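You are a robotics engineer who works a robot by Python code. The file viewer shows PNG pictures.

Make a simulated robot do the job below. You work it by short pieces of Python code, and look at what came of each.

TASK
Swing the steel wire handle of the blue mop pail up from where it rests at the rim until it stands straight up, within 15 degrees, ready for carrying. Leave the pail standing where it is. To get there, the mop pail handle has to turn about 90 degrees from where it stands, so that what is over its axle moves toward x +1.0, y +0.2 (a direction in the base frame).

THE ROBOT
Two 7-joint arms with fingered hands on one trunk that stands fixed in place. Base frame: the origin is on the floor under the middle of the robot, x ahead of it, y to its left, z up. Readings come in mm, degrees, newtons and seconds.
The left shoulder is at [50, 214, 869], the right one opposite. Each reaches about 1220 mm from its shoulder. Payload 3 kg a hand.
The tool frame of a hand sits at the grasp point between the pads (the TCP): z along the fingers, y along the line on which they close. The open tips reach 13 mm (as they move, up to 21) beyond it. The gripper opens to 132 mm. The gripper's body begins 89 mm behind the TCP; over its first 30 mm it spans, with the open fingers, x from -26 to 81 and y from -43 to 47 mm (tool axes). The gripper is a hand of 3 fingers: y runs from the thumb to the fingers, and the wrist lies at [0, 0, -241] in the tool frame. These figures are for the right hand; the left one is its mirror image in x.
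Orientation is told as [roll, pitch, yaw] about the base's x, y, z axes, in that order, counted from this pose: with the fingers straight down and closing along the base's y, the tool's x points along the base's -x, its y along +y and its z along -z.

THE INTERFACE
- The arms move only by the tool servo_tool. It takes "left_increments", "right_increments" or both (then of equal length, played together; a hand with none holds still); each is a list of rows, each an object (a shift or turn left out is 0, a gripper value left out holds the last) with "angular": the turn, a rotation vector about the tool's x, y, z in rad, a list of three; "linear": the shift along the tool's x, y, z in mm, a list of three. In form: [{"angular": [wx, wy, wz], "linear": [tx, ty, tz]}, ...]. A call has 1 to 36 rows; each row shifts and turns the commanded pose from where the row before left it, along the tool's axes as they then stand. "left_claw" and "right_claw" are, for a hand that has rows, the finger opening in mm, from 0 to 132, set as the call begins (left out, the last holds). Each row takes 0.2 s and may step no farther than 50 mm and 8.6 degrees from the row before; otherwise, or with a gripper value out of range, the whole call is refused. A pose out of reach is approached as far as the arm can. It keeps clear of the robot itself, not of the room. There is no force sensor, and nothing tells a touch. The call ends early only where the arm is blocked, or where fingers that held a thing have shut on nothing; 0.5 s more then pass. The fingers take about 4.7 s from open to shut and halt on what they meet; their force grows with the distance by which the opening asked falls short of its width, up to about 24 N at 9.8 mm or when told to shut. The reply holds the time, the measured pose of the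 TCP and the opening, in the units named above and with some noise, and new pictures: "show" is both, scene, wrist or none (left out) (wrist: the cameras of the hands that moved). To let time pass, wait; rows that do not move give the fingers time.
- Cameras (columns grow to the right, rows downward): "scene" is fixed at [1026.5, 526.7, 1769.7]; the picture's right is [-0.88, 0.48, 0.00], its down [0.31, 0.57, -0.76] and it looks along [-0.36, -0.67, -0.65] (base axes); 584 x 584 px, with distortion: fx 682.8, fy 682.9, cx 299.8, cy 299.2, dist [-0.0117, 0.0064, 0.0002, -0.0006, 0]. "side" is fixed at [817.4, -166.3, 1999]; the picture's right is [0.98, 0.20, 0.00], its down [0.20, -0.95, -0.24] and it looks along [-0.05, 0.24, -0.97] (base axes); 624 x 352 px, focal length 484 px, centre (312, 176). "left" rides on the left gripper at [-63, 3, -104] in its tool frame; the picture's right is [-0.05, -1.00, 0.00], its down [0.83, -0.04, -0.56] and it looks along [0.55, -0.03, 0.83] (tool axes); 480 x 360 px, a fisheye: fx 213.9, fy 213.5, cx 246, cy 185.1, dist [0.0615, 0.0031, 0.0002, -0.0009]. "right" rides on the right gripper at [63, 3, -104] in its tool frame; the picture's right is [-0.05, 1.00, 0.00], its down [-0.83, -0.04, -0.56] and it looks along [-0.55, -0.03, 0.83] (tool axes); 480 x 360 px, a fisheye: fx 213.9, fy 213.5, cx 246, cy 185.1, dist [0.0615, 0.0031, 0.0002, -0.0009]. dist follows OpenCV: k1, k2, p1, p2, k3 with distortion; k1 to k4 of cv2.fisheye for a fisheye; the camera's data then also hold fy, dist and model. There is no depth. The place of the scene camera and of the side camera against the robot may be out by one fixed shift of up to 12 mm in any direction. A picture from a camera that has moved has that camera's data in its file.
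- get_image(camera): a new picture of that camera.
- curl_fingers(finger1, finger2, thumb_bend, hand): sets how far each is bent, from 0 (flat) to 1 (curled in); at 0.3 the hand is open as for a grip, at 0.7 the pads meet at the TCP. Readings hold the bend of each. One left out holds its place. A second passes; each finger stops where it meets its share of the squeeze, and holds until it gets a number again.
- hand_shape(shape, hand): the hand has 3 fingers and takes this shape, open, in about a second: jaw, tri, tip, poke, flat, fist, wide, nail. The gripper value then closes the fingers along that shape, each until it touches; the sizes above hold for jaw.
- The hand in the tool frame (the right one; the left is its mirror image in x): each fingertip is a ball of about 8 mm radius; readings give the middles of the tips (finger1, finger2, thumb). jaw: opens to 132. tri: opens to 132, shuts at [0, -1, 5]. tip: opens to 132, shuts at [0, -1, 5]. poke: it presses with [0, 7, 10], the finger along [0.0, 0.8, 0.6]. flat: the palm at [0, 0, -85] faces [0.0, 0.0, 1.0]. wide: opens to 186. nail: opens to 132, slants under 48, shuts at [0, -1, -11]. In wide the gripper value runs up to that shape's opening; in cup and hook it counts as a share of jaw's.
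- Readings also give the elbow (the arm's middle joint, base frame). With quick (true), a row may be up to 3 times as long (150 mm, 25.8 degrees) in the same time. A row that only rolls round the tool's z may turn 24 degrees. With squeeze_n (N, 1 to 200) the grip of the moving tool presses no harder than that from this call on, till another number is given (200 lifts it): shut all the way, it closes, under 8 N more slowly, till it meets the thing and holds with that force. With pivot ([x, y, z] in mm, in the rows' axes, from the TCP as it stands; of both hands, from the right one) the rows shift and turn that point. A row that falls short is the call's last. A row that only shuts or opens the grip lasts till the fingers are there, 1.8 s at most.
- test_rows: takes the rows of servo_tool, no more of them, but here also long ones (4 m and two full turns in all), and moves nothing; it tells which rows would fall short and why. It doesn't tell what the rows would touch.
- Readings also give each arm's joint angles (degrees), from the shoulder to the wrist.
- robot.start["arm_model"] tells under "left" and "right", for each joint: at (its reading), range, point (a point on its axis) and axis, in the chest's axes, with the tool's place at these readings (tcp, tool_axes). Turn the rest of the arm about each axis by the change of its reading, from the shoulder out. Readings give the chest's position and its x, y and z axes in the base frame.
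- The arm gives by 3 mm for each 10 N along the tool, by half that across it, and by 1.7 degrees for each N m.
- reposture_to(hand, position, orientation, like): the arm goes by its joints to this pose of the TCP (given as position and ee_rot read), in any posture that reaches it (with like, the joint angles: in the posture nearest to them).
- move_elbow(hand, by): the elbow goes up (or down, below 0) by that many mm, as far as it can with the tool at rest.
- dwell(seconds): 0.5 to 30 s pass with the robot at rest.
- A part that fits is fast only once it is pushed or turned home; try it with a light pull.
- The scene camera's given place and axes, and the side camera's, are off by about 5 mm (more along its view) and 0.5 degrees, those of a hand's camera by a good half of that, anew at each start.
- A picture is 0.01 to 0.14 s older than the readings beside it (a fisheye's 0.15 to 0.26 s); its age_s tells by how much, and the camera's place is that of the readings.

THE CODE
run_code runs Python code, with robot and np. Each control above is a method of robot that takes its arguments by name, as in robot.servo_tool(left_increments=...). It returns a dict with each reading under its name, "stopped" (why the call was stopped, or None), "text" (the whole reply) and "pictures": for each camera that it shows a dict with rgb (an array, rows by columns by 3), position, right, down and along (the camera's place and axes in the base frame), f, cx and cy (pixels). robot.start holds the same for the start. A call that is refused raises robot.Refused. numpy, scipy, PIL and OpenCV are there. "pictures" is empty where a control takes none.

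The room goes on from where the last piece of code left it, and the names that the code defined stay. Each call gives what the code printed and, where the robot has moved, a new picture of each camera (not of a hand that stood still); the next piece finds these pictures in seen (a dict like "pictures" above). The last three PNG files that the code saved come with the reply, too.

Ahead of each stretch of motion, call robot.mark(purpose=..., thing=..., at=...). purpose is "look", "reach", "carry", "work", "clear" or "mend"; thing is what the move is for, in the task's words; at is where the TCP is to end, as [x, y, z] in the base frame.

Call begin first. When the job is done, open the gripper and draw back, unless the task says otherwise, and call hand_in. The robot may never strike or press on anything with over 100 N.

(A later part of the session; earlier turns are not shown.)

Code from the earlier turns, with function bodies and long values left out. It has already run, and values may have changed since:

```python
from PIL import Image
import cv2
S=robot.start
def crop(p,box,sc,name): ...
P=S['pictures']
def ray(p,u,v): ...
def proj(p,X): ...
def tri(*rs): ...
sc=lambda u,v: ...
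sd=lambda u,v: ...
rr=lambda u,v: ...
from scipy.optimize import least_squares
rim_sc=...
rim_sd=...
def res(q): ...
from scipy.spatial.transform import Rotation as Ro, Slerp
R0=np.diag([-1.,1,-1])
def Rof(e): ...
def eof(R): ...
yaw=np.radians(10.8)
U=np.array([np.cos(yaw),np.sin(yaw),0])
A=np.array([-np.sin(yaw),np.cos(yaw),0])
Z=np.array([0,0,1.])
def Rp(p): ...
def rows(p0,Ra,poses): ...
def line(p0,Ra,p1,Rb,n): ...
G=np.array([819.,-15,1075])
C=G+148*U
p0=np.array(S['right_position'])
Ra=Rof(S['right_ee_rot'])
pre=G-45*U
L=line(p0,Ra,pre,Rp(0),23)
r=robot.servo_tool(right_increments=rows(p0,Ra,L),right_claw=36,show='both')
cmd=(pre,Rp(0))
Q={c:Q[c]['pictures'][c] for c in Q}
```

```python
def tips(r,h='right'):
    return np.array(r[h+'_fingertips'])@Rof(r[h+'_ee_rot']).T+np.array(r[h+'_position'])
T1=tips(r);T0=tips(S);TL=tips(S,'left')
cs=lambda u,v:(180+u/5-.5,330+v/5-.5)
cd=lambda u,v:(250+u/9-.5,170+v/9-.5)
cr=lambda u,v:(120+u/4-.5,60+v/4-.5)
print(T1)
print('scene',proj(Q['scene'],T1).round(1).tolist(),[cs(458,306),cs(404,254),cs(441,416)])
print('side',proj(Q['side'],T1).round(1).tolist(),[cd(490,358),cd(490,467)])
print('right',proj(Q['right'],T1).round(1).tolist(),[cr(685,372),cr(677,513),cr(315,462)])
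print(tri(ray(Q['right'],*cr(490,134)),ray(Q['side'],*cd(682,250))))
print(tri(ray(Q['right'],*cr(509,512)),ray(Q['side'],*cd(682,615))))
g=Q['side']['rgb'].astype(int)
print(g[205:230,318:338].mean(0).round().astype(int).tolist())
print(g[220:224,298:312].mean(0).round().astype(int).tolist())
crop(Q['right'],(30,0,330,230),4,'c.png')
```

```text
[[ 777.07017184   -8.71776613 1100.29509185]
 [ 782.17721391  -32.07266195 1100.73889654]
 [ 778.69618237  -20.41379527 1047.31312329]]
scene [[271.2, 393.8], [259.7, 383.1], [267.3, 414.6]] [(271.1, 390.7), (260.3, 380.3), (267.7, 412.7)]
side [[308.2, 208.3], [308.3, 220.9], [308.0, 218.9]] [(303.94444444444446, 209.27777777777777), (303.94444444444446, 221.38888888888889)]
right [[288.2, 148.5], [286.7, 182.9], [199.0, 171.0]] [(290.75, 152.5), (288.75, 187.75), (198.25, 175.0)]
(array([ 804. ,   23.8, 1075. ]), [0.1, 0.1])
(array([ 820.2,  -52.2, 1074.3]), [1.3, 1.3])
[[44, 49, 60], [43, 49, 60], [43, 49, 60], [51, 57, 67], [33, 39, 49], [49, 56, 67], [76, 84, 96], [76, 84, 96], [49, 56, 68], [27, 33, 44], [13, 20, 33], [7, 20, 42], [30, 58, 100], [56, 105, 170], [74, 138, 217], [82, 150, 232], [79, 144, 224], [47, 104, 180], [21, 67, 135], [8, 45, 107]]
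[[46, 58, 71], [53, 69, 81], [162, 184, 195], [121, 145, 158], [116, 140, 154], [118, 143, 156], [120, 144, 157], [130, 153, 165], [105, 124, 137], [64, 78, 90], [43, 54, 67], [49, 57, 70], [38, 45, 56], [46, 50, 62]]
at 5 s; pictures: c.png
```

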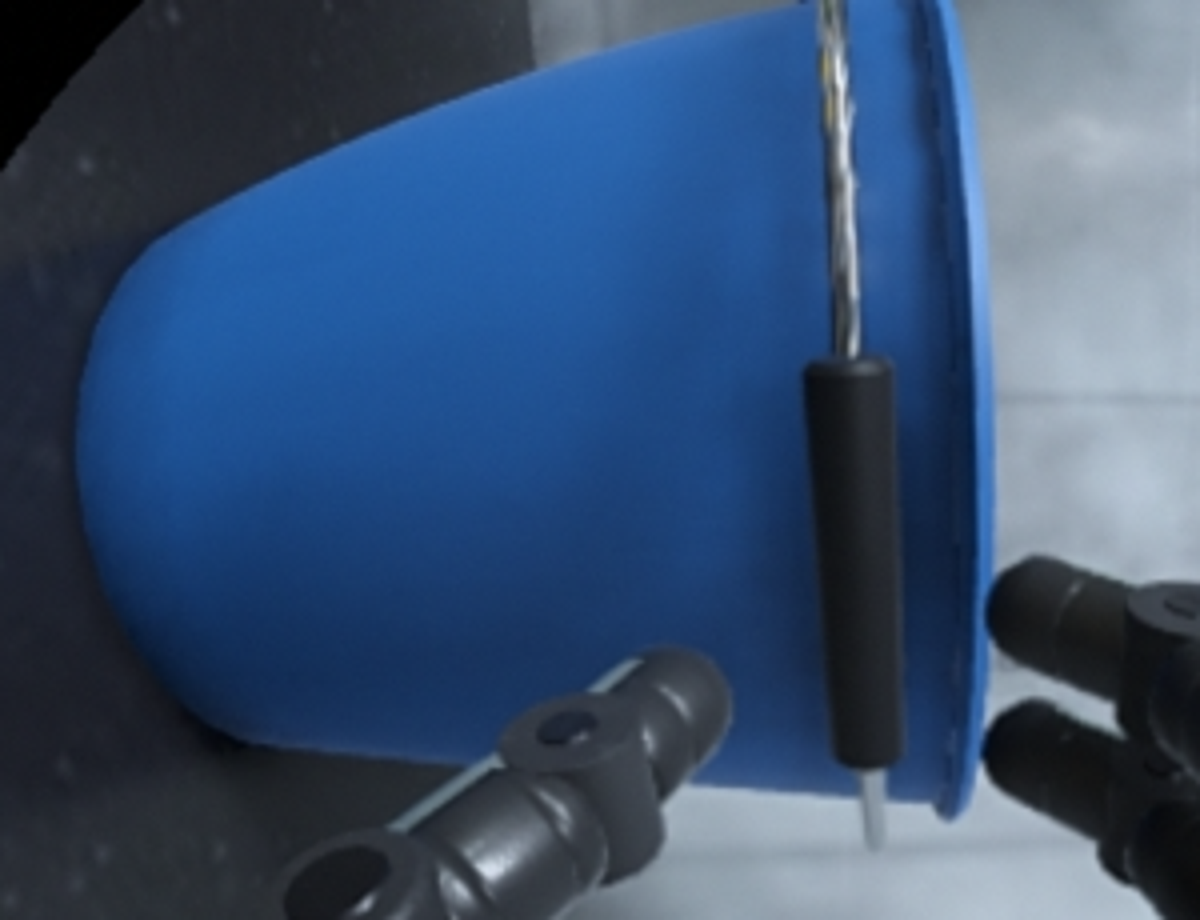

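```python
def adj(p,q):
    p=dict(p);B=np.c_[p['right'],p['down'],p['along']];B2=B@Ro.from_rotvec(np.radians(q[3:6])).as_matrix()
    p['position']=p['position']+B@q[:3];p['right'],p['down'],p['along']=B2.T;return p
s0=lambda u,v:(u/4-.5,354+v/4-.5)
d0=lambda u,v:(290+u/5-.5,120+v/5-.5)
r0=lambda u,v:(240+u/5-.5,170+v/5-.5)
def model(m,th=None):
    c=m[:3];y=np.radians(m[3]);u=np.array([np.cos(y),np.sin(y),0]);a=np.array([-np.sin(y),np.cos(y),0])
    t=np.radians(m[4] if th is None else th);e=-u*np.cos(t)+Z*np.sin(t)
    W=[c+m[5]*(a*np.cos(k*np.pi/10)+e*np.sin(k*np.pi/10)) for k in range(11)]
    g=c+m[6]*e
    return np.array(W),np.array([g+a*m[7],g-a*m[7]])
def res(x):
    cS,cD,cR,cR0=adj(P['scene'],x[:6]),adj(P['side'],x[6:12]),adj(Q['right'],x[12:18]),adj(P['right'],x[12:18]);m=x[18:]
    W,g=model(m);o=[]
    def ad(c,X,uv,s): o.extend(((proj(c,X)-np.array(uv))/s).ravel())
    ad(cS,T1,[cs(460,304),cs(406,252),cs(443,415)],1);ad(cS,T0,[(371.6,253.9),(358.3,258),(314.9,205.1)],1);ad(cS,TL[[0,2]],[(574.5,476.5),(487.3,376.5)],2.5)
    ad(cD,T1[:2],[(304.3,209.3),(304.3,221.4)],.7);ad(cD,T0,[(159.5,249.5),(172.6,252.4),(142.5,340.8)],1.3);ad(cD,TL[2],[(205.8,106.5)],1)
    ad(cR,T1,[cr(685,372),cr(677,513),cr(315,462)],2.5)
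    ad(cS,g,[cs(408,510),cs(240,332)],.7);ad(cD,g,[(325.1,197.4),(325.1,237.9)],.4);ad(cR,g,[cr(490,130),cr(509,514)],1)
    ad(cS,W[:4],[s0(850,857),s0(975,738),s0(1047,600),s0(1066,465)],1.5)
    ad(cD,W[[0,1,2,3,7,8,9,10]],[d0(*a) for a in[(548,128),(435,143),(332,193),(250,272),(252,725),(343,815),(455,875),(574,893)]],1)
    ad(cR0,W[[10,8,7]],[r0(266,748),r0(312,668),r0(400,615)],2)
    for c,f,Ls in((cS,s0,rim_sc),(cD,d0,rim_sd)):
        for u,v in Ls:
            a,d=ray(c,*f(u,v));X=a+d*(m[8]-a[2])/d[2];o.append((np.hypot(X[0]-m[0],X[1]-m[1])-m[9])/1.5)
    o.extend(x[:18]/np.array([6,6,8,.4,.4,.4]*2+[2,2,2,.3,.3,.3]))
    return np.array(o)
f=least_squares(res,np.r_[np.zeros(18),964,13,1075,10.8,0,149,149,39,1099,139],loss='soft_l1')
cov=np.linalg.inv(f.jac.T@f.jac)
print(f.x[:18].round(2));print(f.x[18:].round(2));print(np.sqrt(np.diag(cov))[18:].round(2));print(f.fun.round(1))
M=f.x[18:];X=f.x;print(model(M)[1].mean(0))
```

```text
[-0.85  1.27  3.6  -0.15 -0.15 -0.66  4.9  -1.15 -2.45  0.04  0.14  0.17
 -0.3  -1.89  2.04  0.16  0.01 -0.08]
[9.64100e+02 1.58100e+01 1.07281e+03 1.10000e+01 6.80000e-01 1.49580e+02
 1.48860e+02 3.90100e+01 1.09578e+03 1.40520e+02]
[1.12 0.99 2.61 0.28 1.   0.82 0.81 0.52 1.68 0.67]
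[ 1.   0.7  0.4  0.3  0.3 -0.7 -0.5 -0.8 -1.3 -0.3  1.   0.5 -2.1 -0.9
 -0.3  0.5  0.3 -0.2  0.5  0.4 -0.2  0.9  0.2  0.9 -1.3 -0.2  0.3 -1.1
 -0.5 -0.2 -0.4 -0.5  0.2 -0.2  0.2  0.9 -1.8 -0.7 -0.   1.2 -0.5 -0.1
 -0.1  0.3  0.5  0.  -0.7  0.1 -0.6 -0.1 -0.   0.   0.6 -0.3  0.1 -0.1
 -0.1  0.1 -0.1 -0.1 -0.3 -0.1 -0.4 -0.6 -0.9 -0.5 -0.8 -0.6  0.2  0.2
 -0.4 -0.   0.4 -0.5 -0.  -0.3 -0.7  0.3 -0.9 -0.   0.   0.5  0.5  0.4
  0.2 -0.5 -0.3 -0.8 -0.3 -0.2 -0.1 -0.5 -0.   0.   0.8 -0.3  0.4  0.1
 -0.3  0.   0.3  0.1 -0.  -0.   0.1 -0.3 -0.4 -0.4 -0.1  0.6  0.3  0.9
  1.   0.2 -0.2 -0.1  0.2  0.5 -0.4 -0.4 -1.7  0.8 -0.2 -0.3  0.1  0.3
  0.4 -0.2 -0.9  1.   0.5  0.  -0.3]
[ 817.98799659  -12.60154127 1074.57619289]
at 5 s; pictures: none, as the robot has not moved
```

```python
G=np.array([818.,-12.6,1074.6]);C=np.array([964.1,15.8,1073.5])
tg=G-5*U+0.5*Z
robot.mark(purpose='reach',thing='mop pail handle',at=tg.round().tolist())
pm=np.array(r['right_position'])
print(cmd[0],pm)
L=line(cmd[0],cmd[1],tg,Rp(0),7)
r=robot.servo_tool(right_increments=rows(*cmd,L),right_claw=24,squeeze_n=8)
cmd=(tg,Rp(0))
print(r['right_position'],r['right_gripper_width'],r['stopped'])
r=robot.servo_tool(right_increments=[{}],right_claw=0,squeeze_n=8)
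def rep(r): print({k:r[k] for k in r if k.startswith('right_') or k in('stopped','clock')})
rep(r)
def shots():
    return {c:robot.get_image(camera=c)['pictures'][c] for c in('scene','side','right')}
Q2=shots()
crop(Q2['scene'],(180,330,380,530),5,'a.png')
crop(Q2['side'],(270,170,390,270),9,'b.png')
crop(Q2['right'],(120,60,360,300),4,'c.png')
```

```text
[ 774.79707372  -23.43215916 1075.        ] [ 774.9  -21.3 1074.6]
[815.2, -10.8, 1074.0] 23.8 None
{'stopped': None, 'clock': 8.1, 'right_position': [815.5, -11.2, 1073.9], 'right_ee_rot': [90.2, -0.1, -79.2], 'right_gripper_width': 13.1, 'right_shape': 'jaw', 'right_bend': [0.67, 0.67, 0.66], 'right_fingertips': [[12.1, 14.2, 4.9], [-12.5, 13.1, 5.0], [1.1, -15.2, 4.0]], 'right_joint angles': [-29.1, 9.6, 28.4, 29.9, -13.9, -20.7, -42.1], 'right_elbow': [413.6, -227.4, 1223.5]}
at 8 s; pictures: scene, right, side, a.png, b.png, c.png
```

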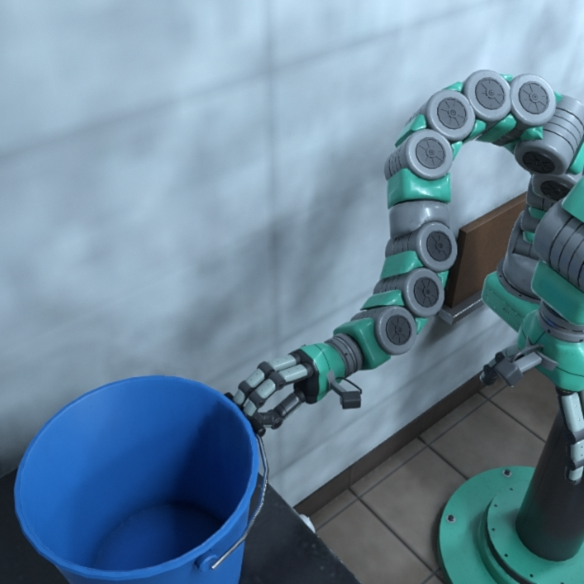

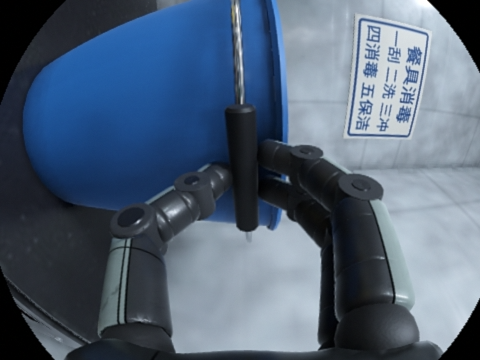

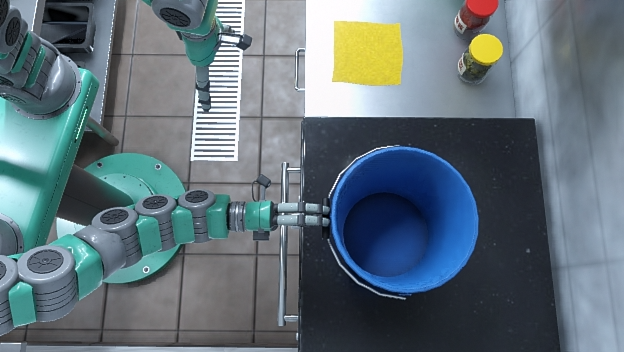

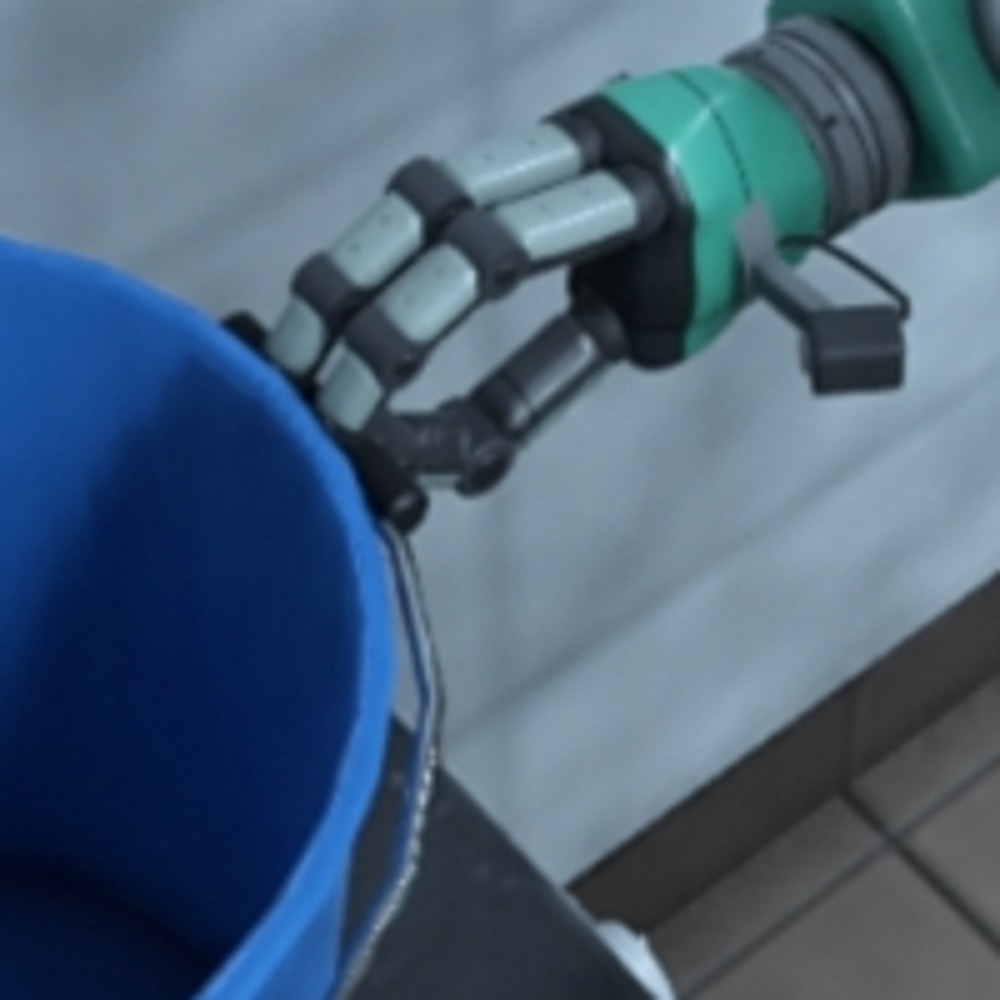

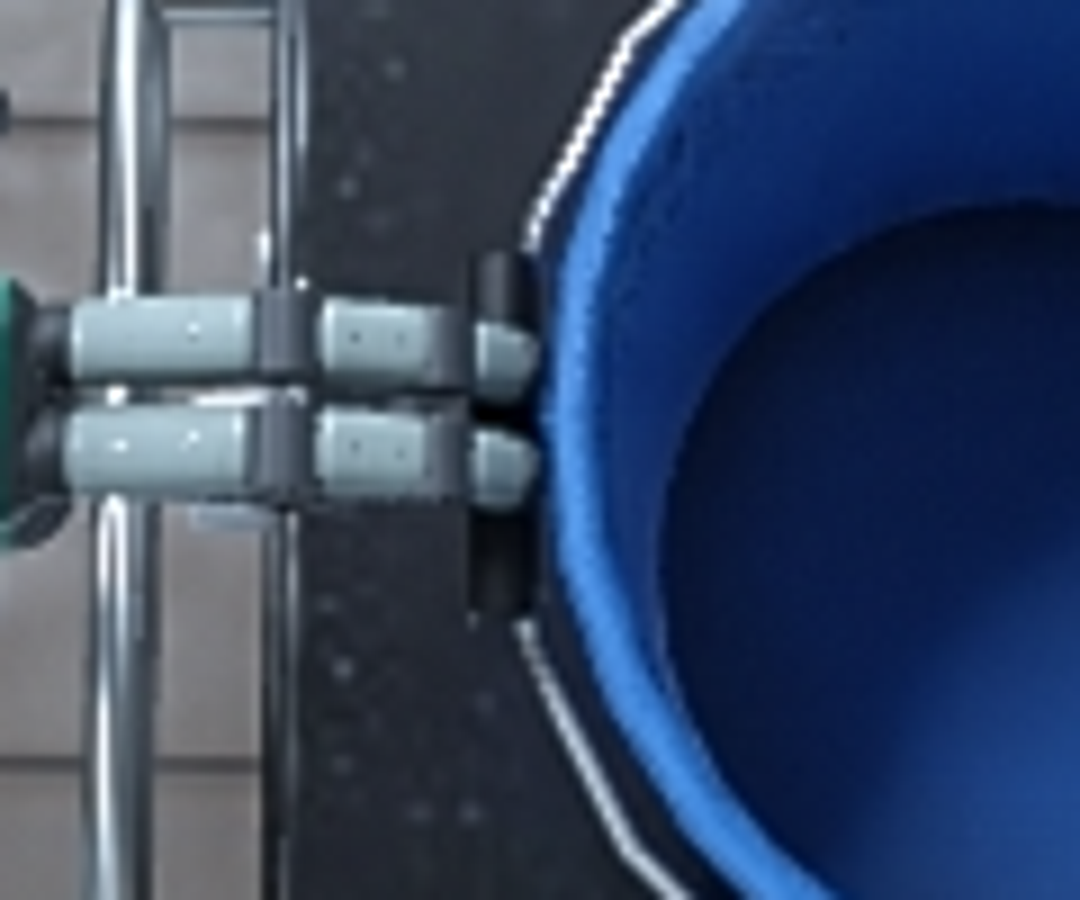

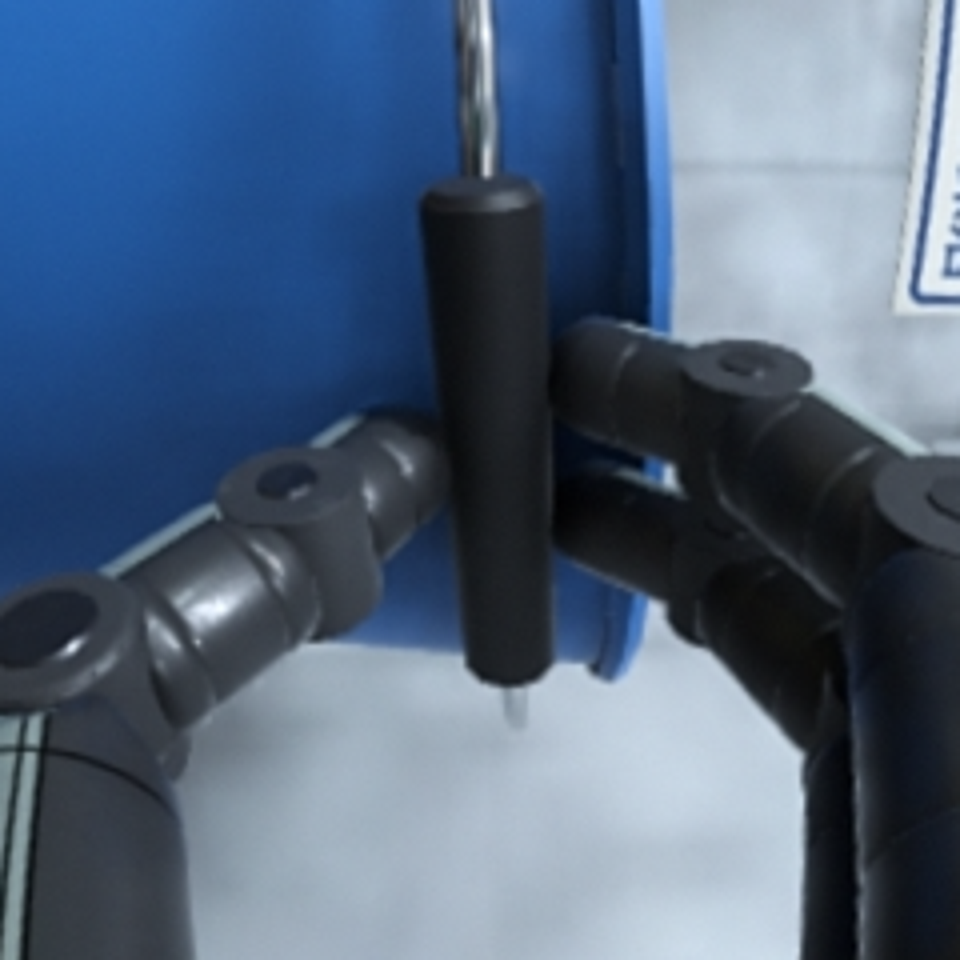

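```python
c1,c2=adj(Q['right'],X[12:18]),adj(Q2['right'],X[12:18])
e1=tri(ray(c1,*cr(490,130)),ray(c2,*cr(482,199)));e2=tri(ray(c1,*cr(509,514)),ray(c2,*cr(510,660)))
print(e1,e2,(e1[0]+e2[0])/2)
print(proj(c2,model(M)[1]),cr(482,199),cr(510,660))
T2=tips(r);print(T2,(T2-G)@U,(T2-G)@Z)
print(proj(adj(P['side'],X[6:12]),T2))
im=np.mean([robot.get_image(camera='side')['pictures']['side']['rgb'].astype(float) for _ in range(6)],0)
crop({'rgb':(255*(im/255)**.55).astype('uint8')},(305,192,350,242),20,'a.png')
im=np.mean([robot.get_image(camera='right')['pictures']['right']['rgb'].astype(float) for _ in range(6)],0)
crop({'rgb':(255*(im/255)**.55).astype('uint8')},(190,110,320,240),8,'b.png')
im=np.mean([robot.get_image(camera='scene')['pictures']['scene']['rgb'].astype(float) for _ in range(6)],0)
crop({'rgb':(255*(im/255)**.55).astype('uint8')},(210,370,290,450),12,'c.png')
```

```text
(array([ 797.6,   25.5, 1074.5]), [0.5, 0.5]) (array([ 820.9,  -48.9, 1074. ]), [0.3, 0.3]) [ 809.25  -11.7  1074.25]
[[241.85389051 107.77858036]
 [248.46083517 223.31652245]] (240.0, 109.25) (247.0, 224.5)
[[ 817.99252891    1.61890635 1088.09587755]
 [ 822.70446169  -22.52775095 1087.03917007]
 [ 819.28009047   -9.38605791 1058.71215848]] [2.65701861 2.76085772 1.85964925] [ 13.49587755  12.43917007 -15.88784152]
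[[326.64137444 209.32641063]
 [326.58804213 222.16877499]
 [325.73424229 217.50107257]]
at 8 s; pictures: a.png, b.png, c.png
```

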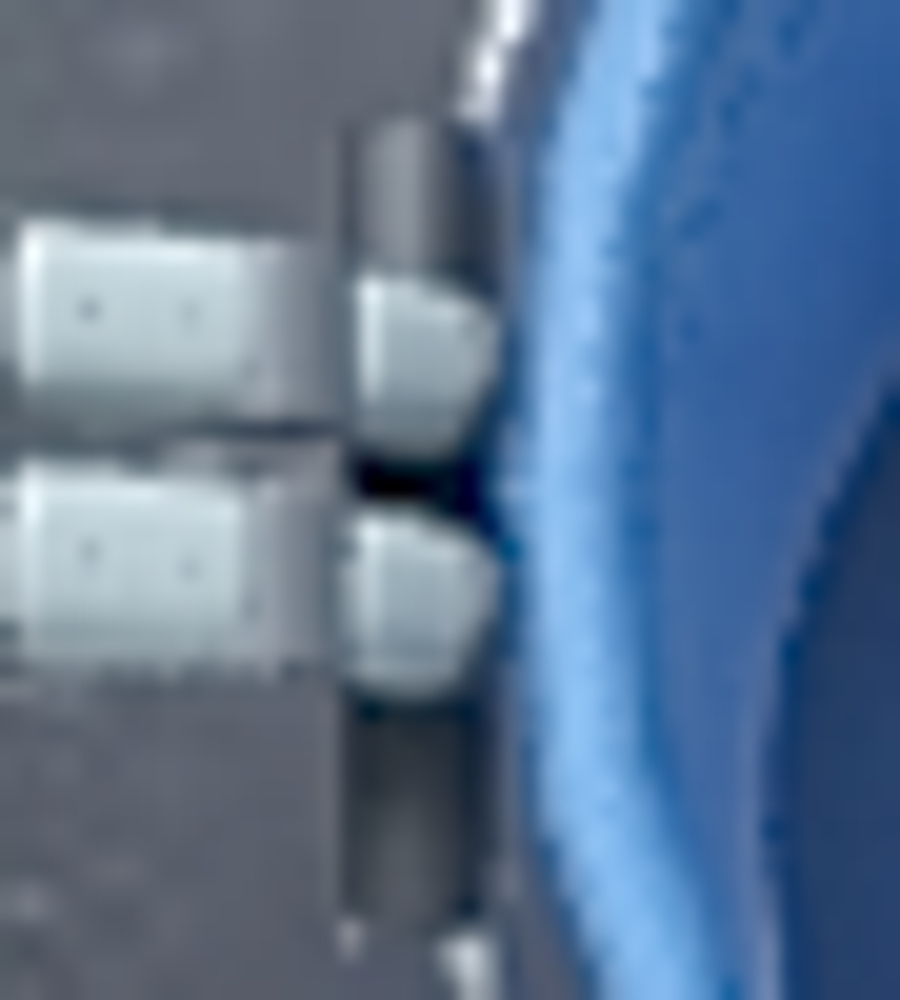

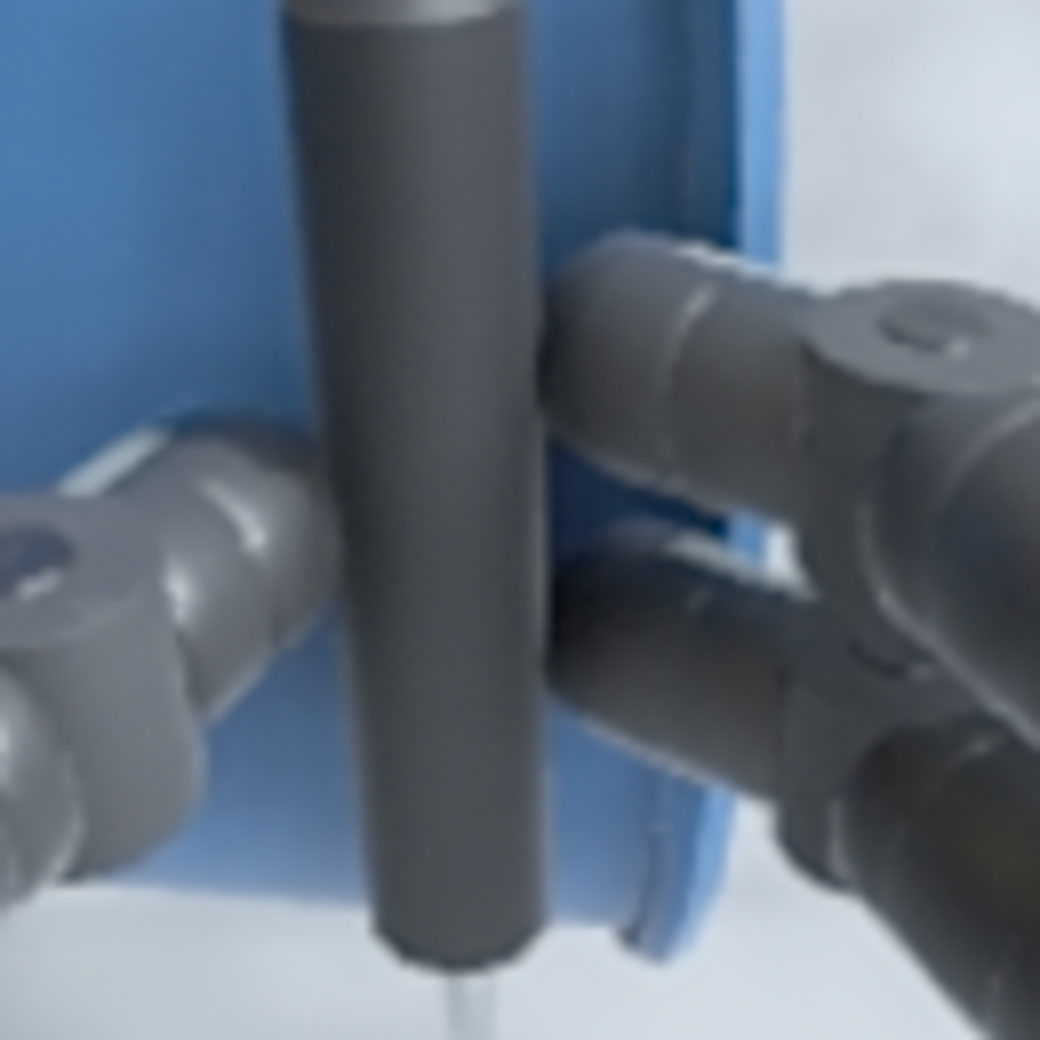

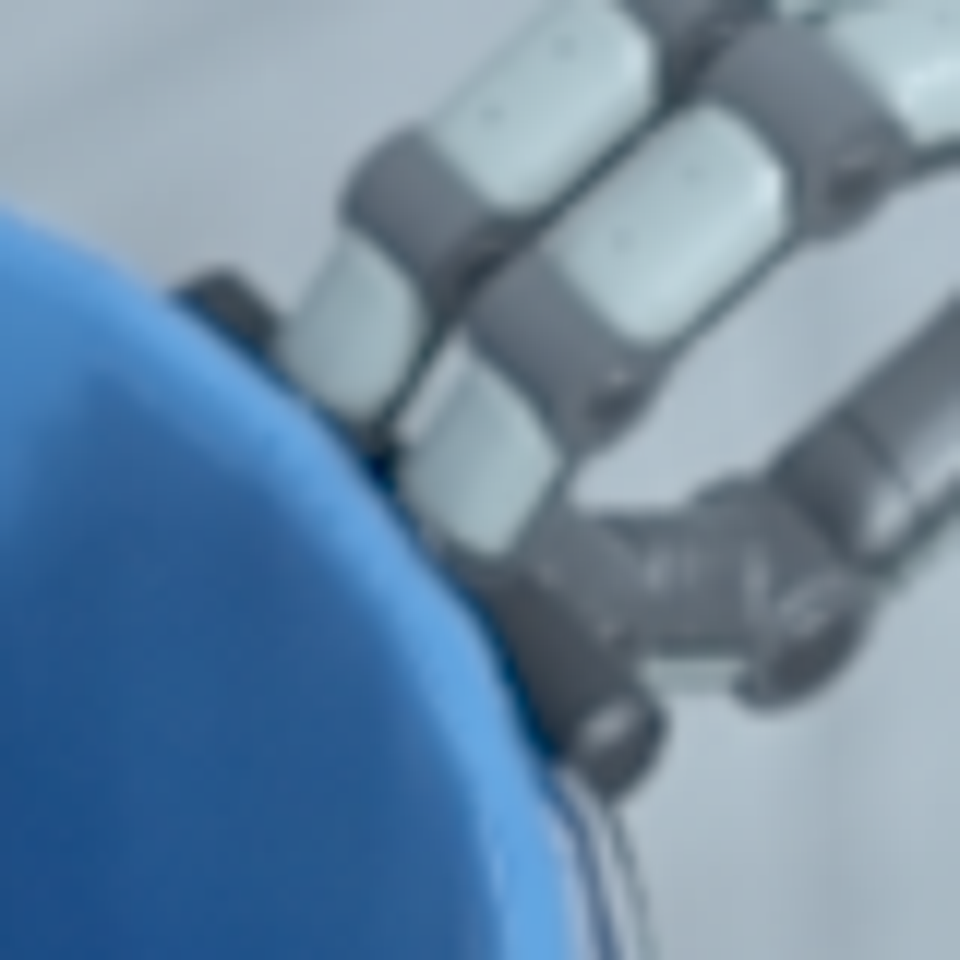

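```python
from scipy.interpolate import PchipInterpolator as PI
pit=PI([0,3,8,12,16,22,35,90],[0,0.3,5,11,16,20,24,33])
rad=PI([0,1.5,20,35,90],[148.6,149.4,149.4,148.6,148.6])
K=np.array([0,-0.7,4.5])
cur=(np.array(r['right_position']),Rof(r['right_ee_rot']))
lat=(cur[0]+cur[1]@K-C)@A
def arc(th,dr=0):
    R=Rp(float(pit(min(th,90))));t=np.radians(th)
    return C+lat*A+(float(rad(min(th,90)))+dr)*(-U*np.cos(t)+Z*np.sin(t))-R@K,R
ths=[0.4,1.5,3,5,7,9,11,13,15.5,18,21,24.5,28.5,33,37,40]
L=[arc(t) for t in ths]
print(lat,robot.test_rows(right_increments=rows(*cur,L+[arc(t) for t in range(45,96,5)]))['text'])
robot.mark(purpose='work',thing='mop pail handle',at=arc(90)[0].round().tolist())
r=robot.servo_tool(right_increments=rows(*cur,L),squeeze_n=2.5)
rep(r);print(L[-1][0],eof(L[-1][1]))
Q3=shots()
def over(Qn,th,cam,box,scl,name,m=M):
    c=adj(Qn[cam],{'scene':X[:6],'side':X[6:12],'right':X[12:18]}[cam])
    im=np.array(Image.fromarray(c['rgb']).crop(box).resize(((box[2]-box[0])*scl,(box[3]-box[1])*scl),Image.BICUBIC))
    W,g=model(m,th);a=np.linspace(0,2*np.pi,36);rim=np.c_[m[0]+m[9]*np.cos(a),m[1]+m[9]*np.sin(a),0*a+m[8]]
    for pts,col in((W,(255,0,0)),(g,(0,255,0)),(rim,(255,255,0))):
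        for u,v in proj(c,pts): cv2.circle(im,(int((u+.5-box[0])*scl),int((v+.5-box[1])*scl)),3,col,-1)
    Image.fromarray(im).save(name)
over(Q3,40,'scene',(0,254,330,584),3,'a.png');over(Q3,40,'side',(290,120,510,320),5,'b.png');over(Q3,40,'right',(120,60,360,300),4,'c.png')
```

```text
1.3219132708493453 every row is in reach
right fingertips at the last pose, as now bent (base frame): [[981.0, 31.0, 1235.0], [985.0, 8.0, 1235.0], [967.0, 16.0, 1211.0]]
{'stopped': None, 'clock': 12.0, 'right_position': [845.4, -8.4, 1173.8], 'right_ee_rot': [64.5, -0.2, -79.2], 'right_gripper_width': 13.8, 'right_shape': 'jaw', 'right_bend': [0.67, 0.67, 0.65], 'right_fingertips': [[12.1, 14.2, 4.9], [-12.5, 13.1, 5.0], [-0.5, -15.7, 3.8]], 'right_joint angles': [3.9, 7.6, -17.9, 20.0, 69.5, 4.5, -38.8], 'right_elbow': [354.0, -67.0, 1365.6]}
[ 848.32461934   -4.93958482 1171.56316255] [ 6.48677196e+01  1.27222187e-14 -7.92000000e+01]
at 12 s; pictures: scene, right, side, a.png, b.png, c.png
```

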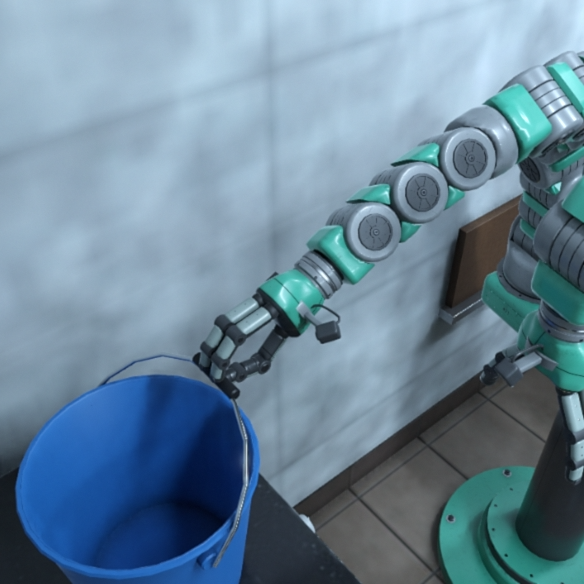

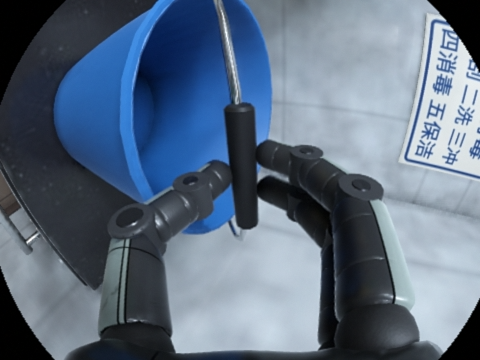

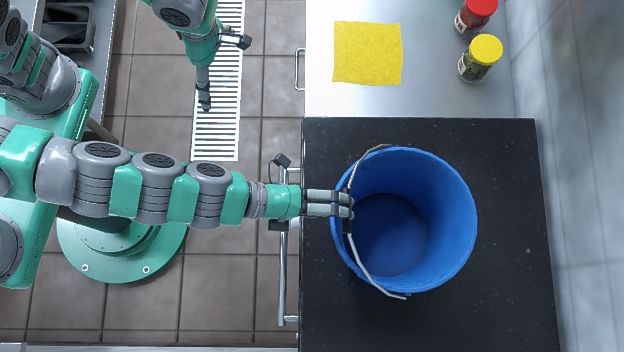

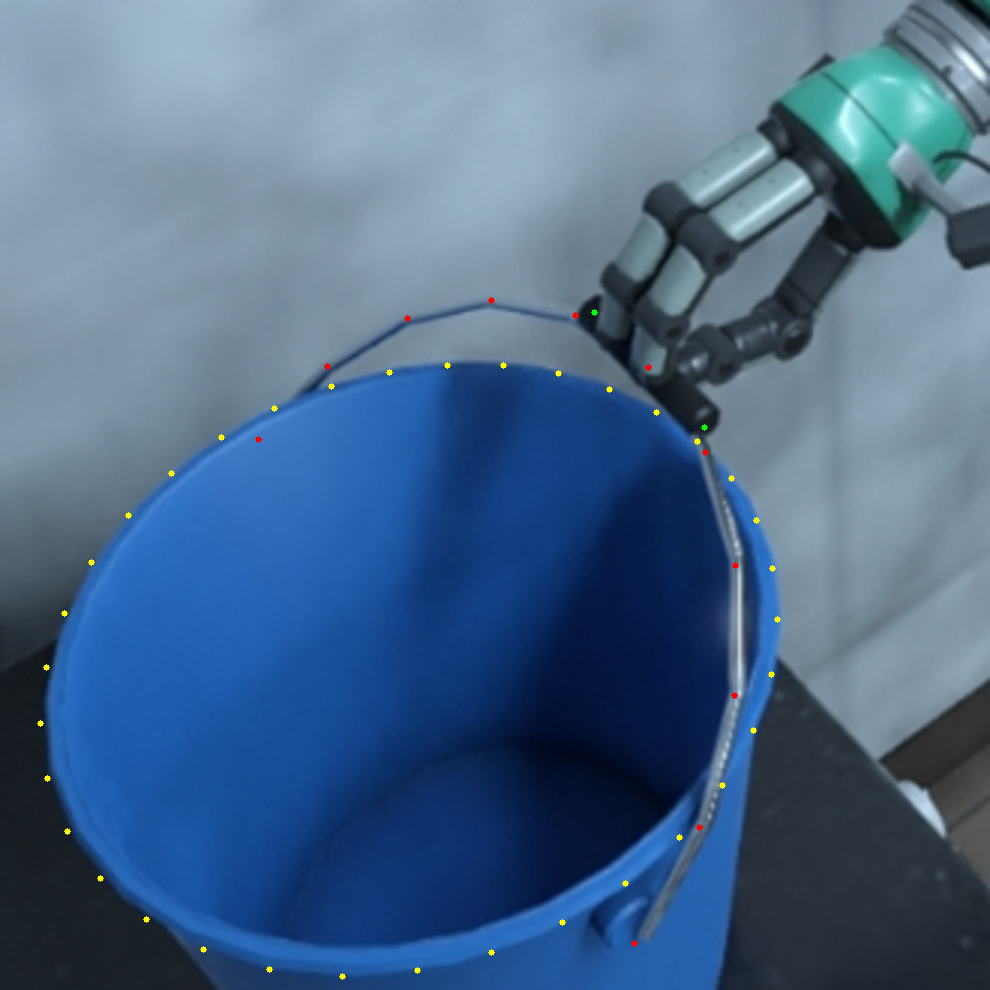

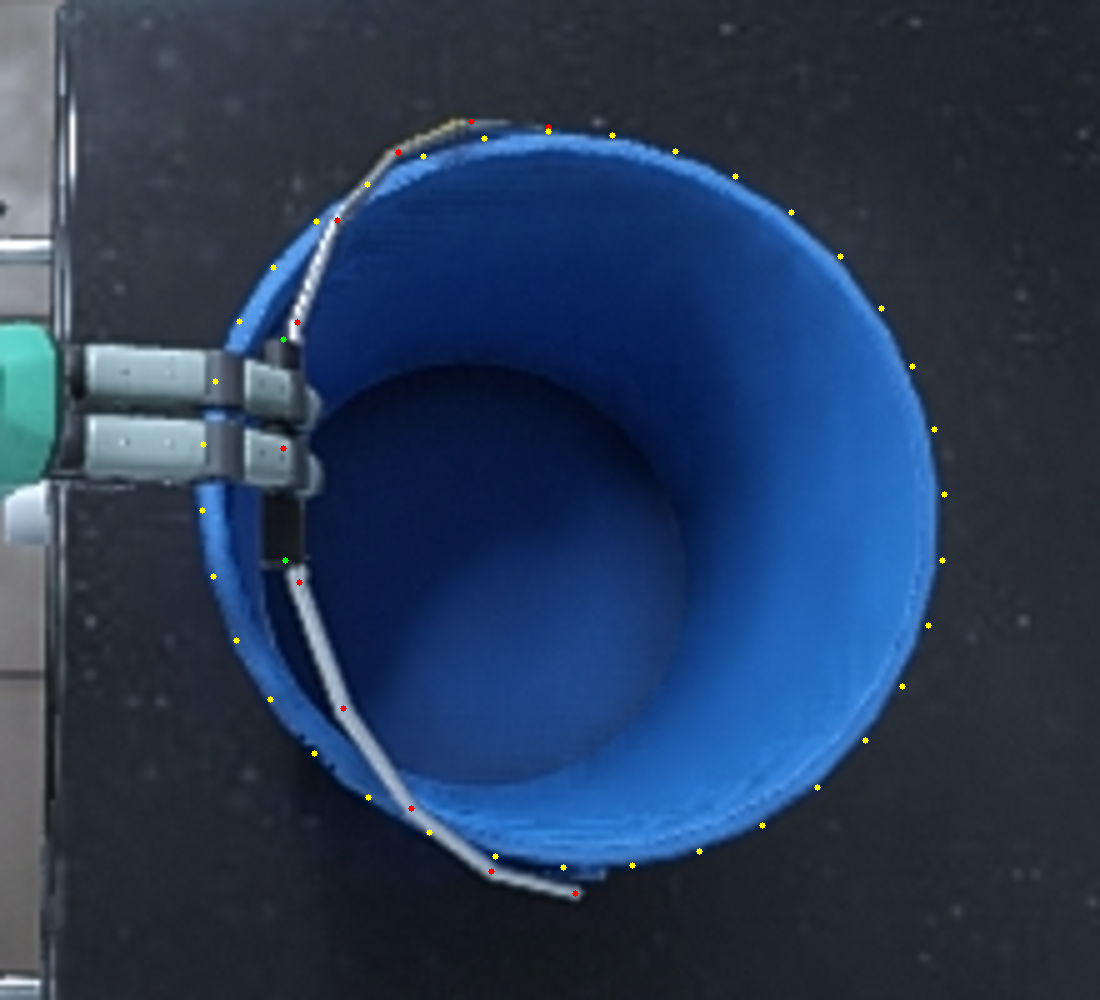

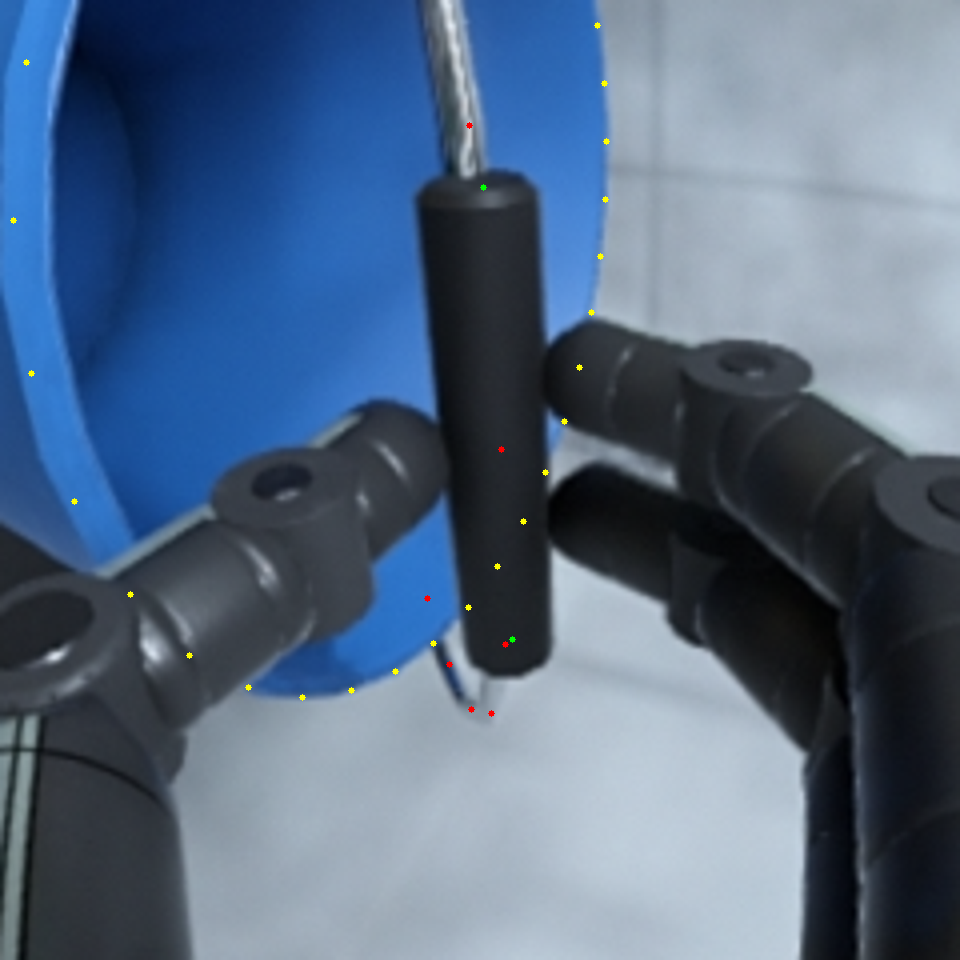

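```python
C=np.array([964.1,15.8,1073.5])-2.5*U
cur=(np.array(r['right_position']),Rof(r['right_ee_rot']))
k=cur[0]+cur[1]@K-C
lat=k@A;th0=np.degrees(np.arctan2(k@Z,-k@U));r0_=np.hypot(k@Z,k@U);print(lat,th0,r0_)
rad=PI([th0,65,90],[r0_,148.2,148.0]);pit=PI([th0,90],[25.5,33])
n=16
ths=[th0+(90-th0)*(0.35*t+0.65*t*t*(3-2*t)) for t in np.arange(1,n+1)/n]
L=[arc(t) for t in ths]
t=robot.test_rows(right_increments=rows(*cur,L))['text'];print(t)
if t.startswith('every'):
    robot.mark(purpose='work',thing='mop pail handle',at=L[-1][0].round().tolist())
    r=robot.servo_tool(right_increments=rows(*cur,L),squeeze_n=2.5)
    rep(r);print(L[-1][0],eof(L[-1][1]))
    Q4=shots();M2=M.copy();M2[:3]-=2.5*U
    over(Q4,90,'scene',(0,254,330,584),3,'a.png',M2);over(Q4,90,'side',(290,120,510,320),5,'b.png',M2);over(Q4,90,'right',(120,60,360,300),4,'c.png',M2)
```

```text
-1.538157292490917 40.39053978022717 150.82066025639168
every row is in reach
right fingertips at the last pose, as now bent (base frame): [[969.0, 29.0, 1233.0], [973.0, 5.0, 1233.0], [954.0, 14.0, 1208.0]]
{'stopped': None, 'clock': 15.7, 'right_position': [958.3, 14.8, 1226.3], 'right_ee_rot': [57.6, 0.2, -79.0], 'right_gripper_width': 14.0, 'right_shape': 'jaw', 'right_bend': [0.66, 0.66, 0.66], 'right_fingertips': [[12.1, 14.2, 4.9], [-12.4, 15.0, 5.1], [0.3, -14.6, 3.4]], 'right_joint angles': [10.9, 20.8, -15.4, -1.9, 2.6, 21.5, 13.9], 'right_elbow': [506.9, -123.0, 1286.4]}
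[ 958.59982887   13.18489267 1224.53794506] [ 57.    0.  -79.2]
at 16 s; pictures: scene, right, side, a.png, b.png, c.png
```

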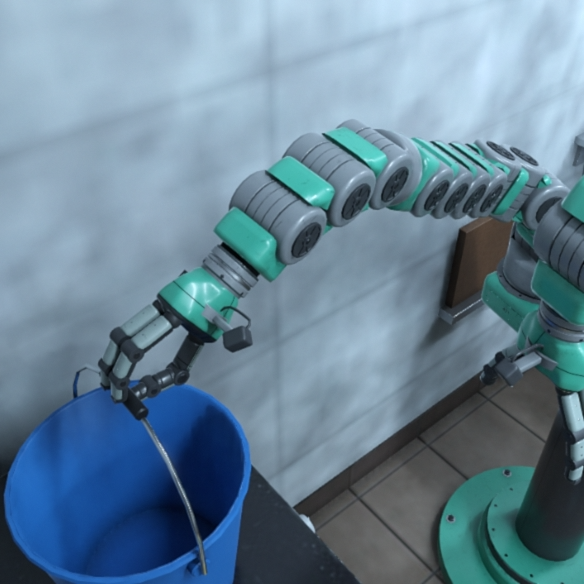

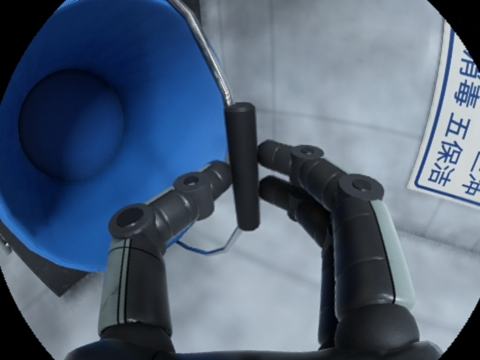

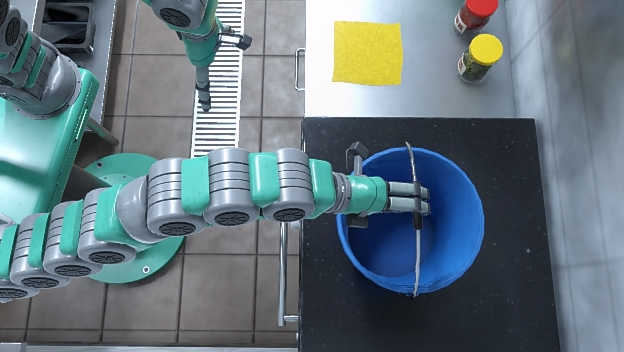

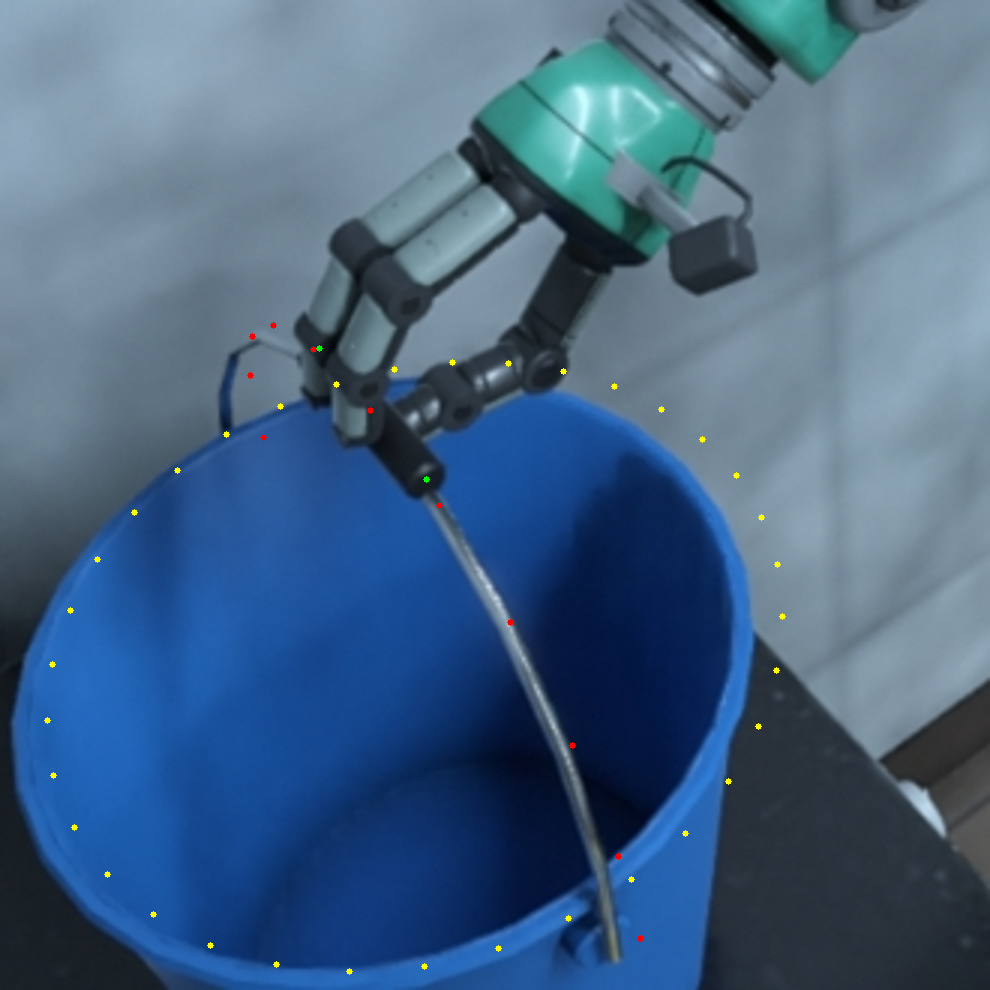

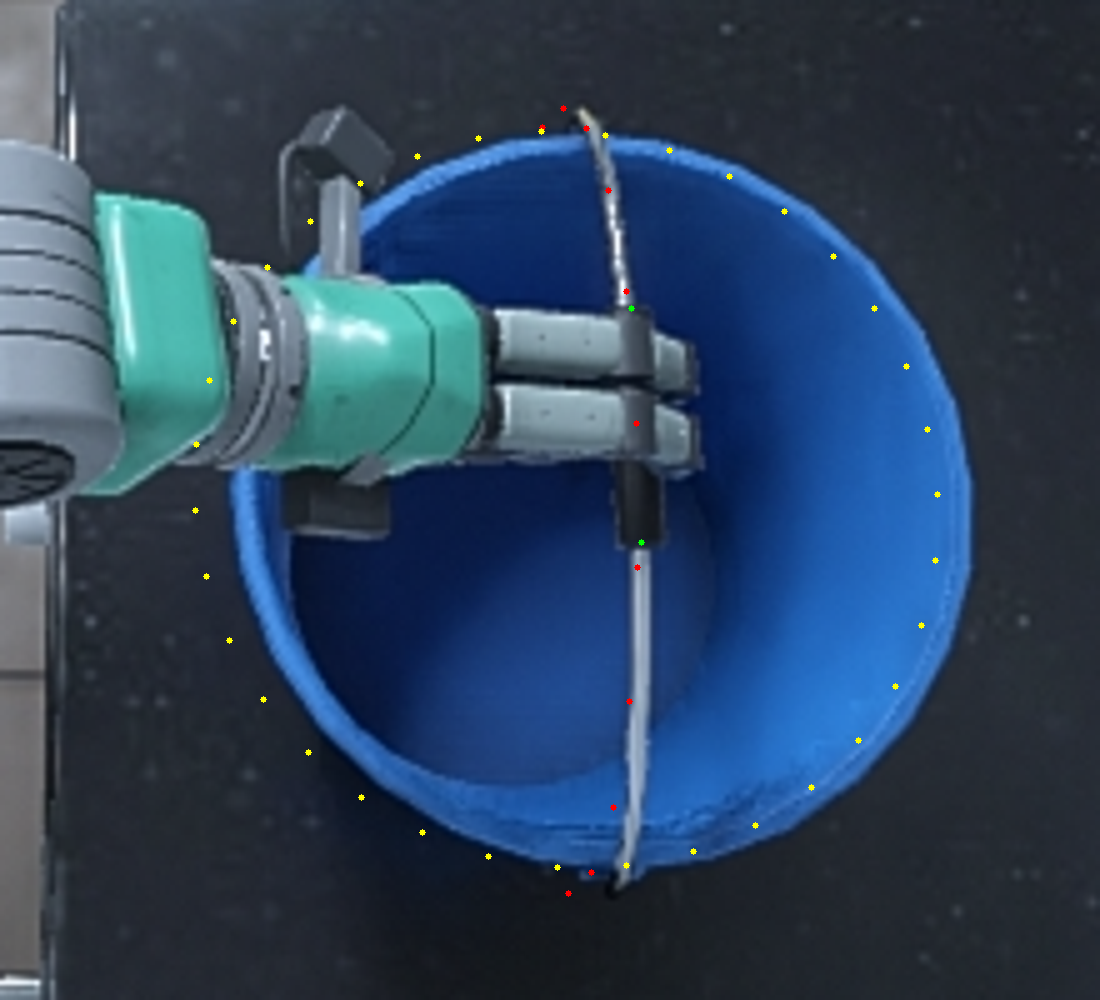

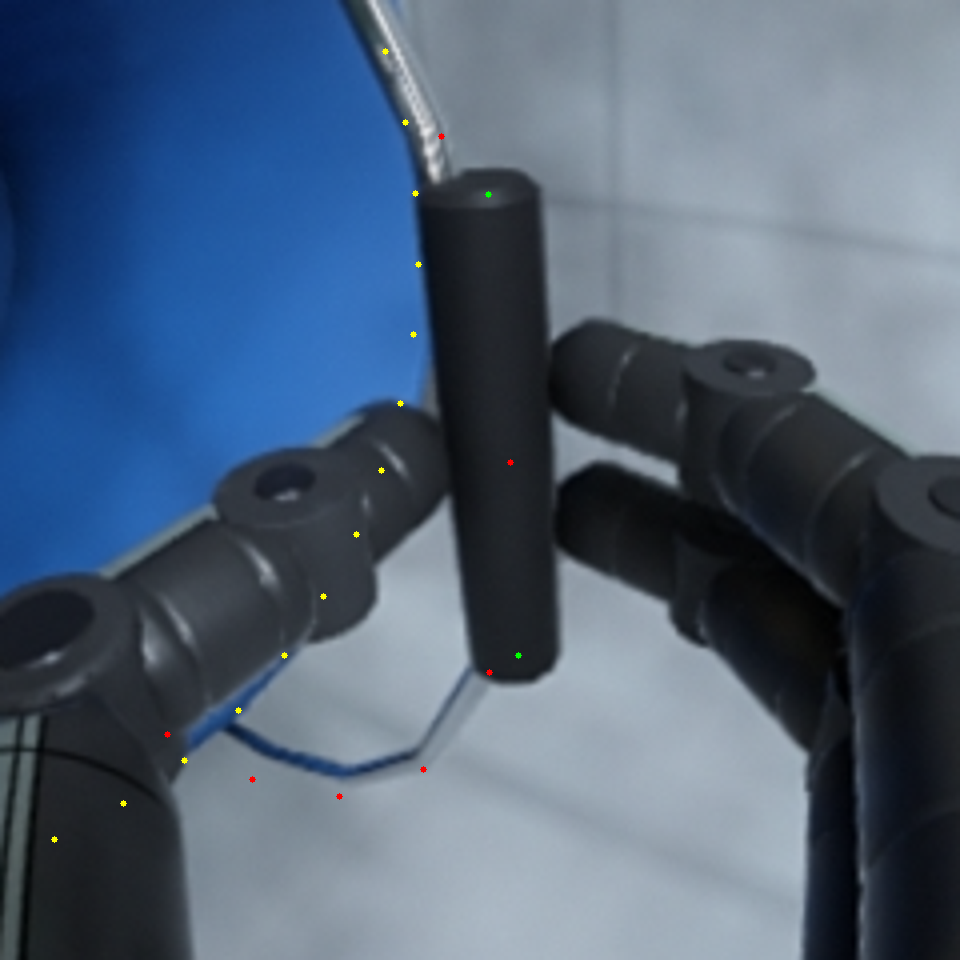

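```python
cur=(np.array(r['right_position']),Rof(r['right_ee_rot']))
out=cur[0]-150*U+55*Z
robot.mark(purpose='clear',thing='mop pail handle',at=out.round().tolist())
r=robot.servo_tool(right_increments=[{}],right_claw=50)
rep(r)
Q5=shots();M2=M.copy();M2[:3]+=11*U;M2[3]+=1
over(Q5,85,'scene',(0,254,330,584),3,'a.png',M2);over(Q5,85,'side',(290,120,510,320),5,'b.png',M2);over(Q5,85,'right',(120,60,360,300),4,'c.png',M2)
```

```text
{'stopped': None, 'clock': 17.1, 'right_position': [959.7, 13.3, 1223.3], 'right_ee_rot': [57.2, 0.2, -79.2], 'right_gripper_width': 48.9, 'right_shape': 'jaw', 'right_bend': [0.55, 0.55, 0.55], 'right_fingertips': [[11.9, 31.5, 5.1], [-12.1, 31.8, 4.9], [-0.3, -34.0, 3.5]], 'right_joint angles': [9.6, 21.1, -14.7, -2.3, 1.9, 22.1, 13.5], 'right_elbow': [512.8, -121.2, 1283.1]}
at 17 s; pictures: scene, right, side, a.png, b.png, c.png
```

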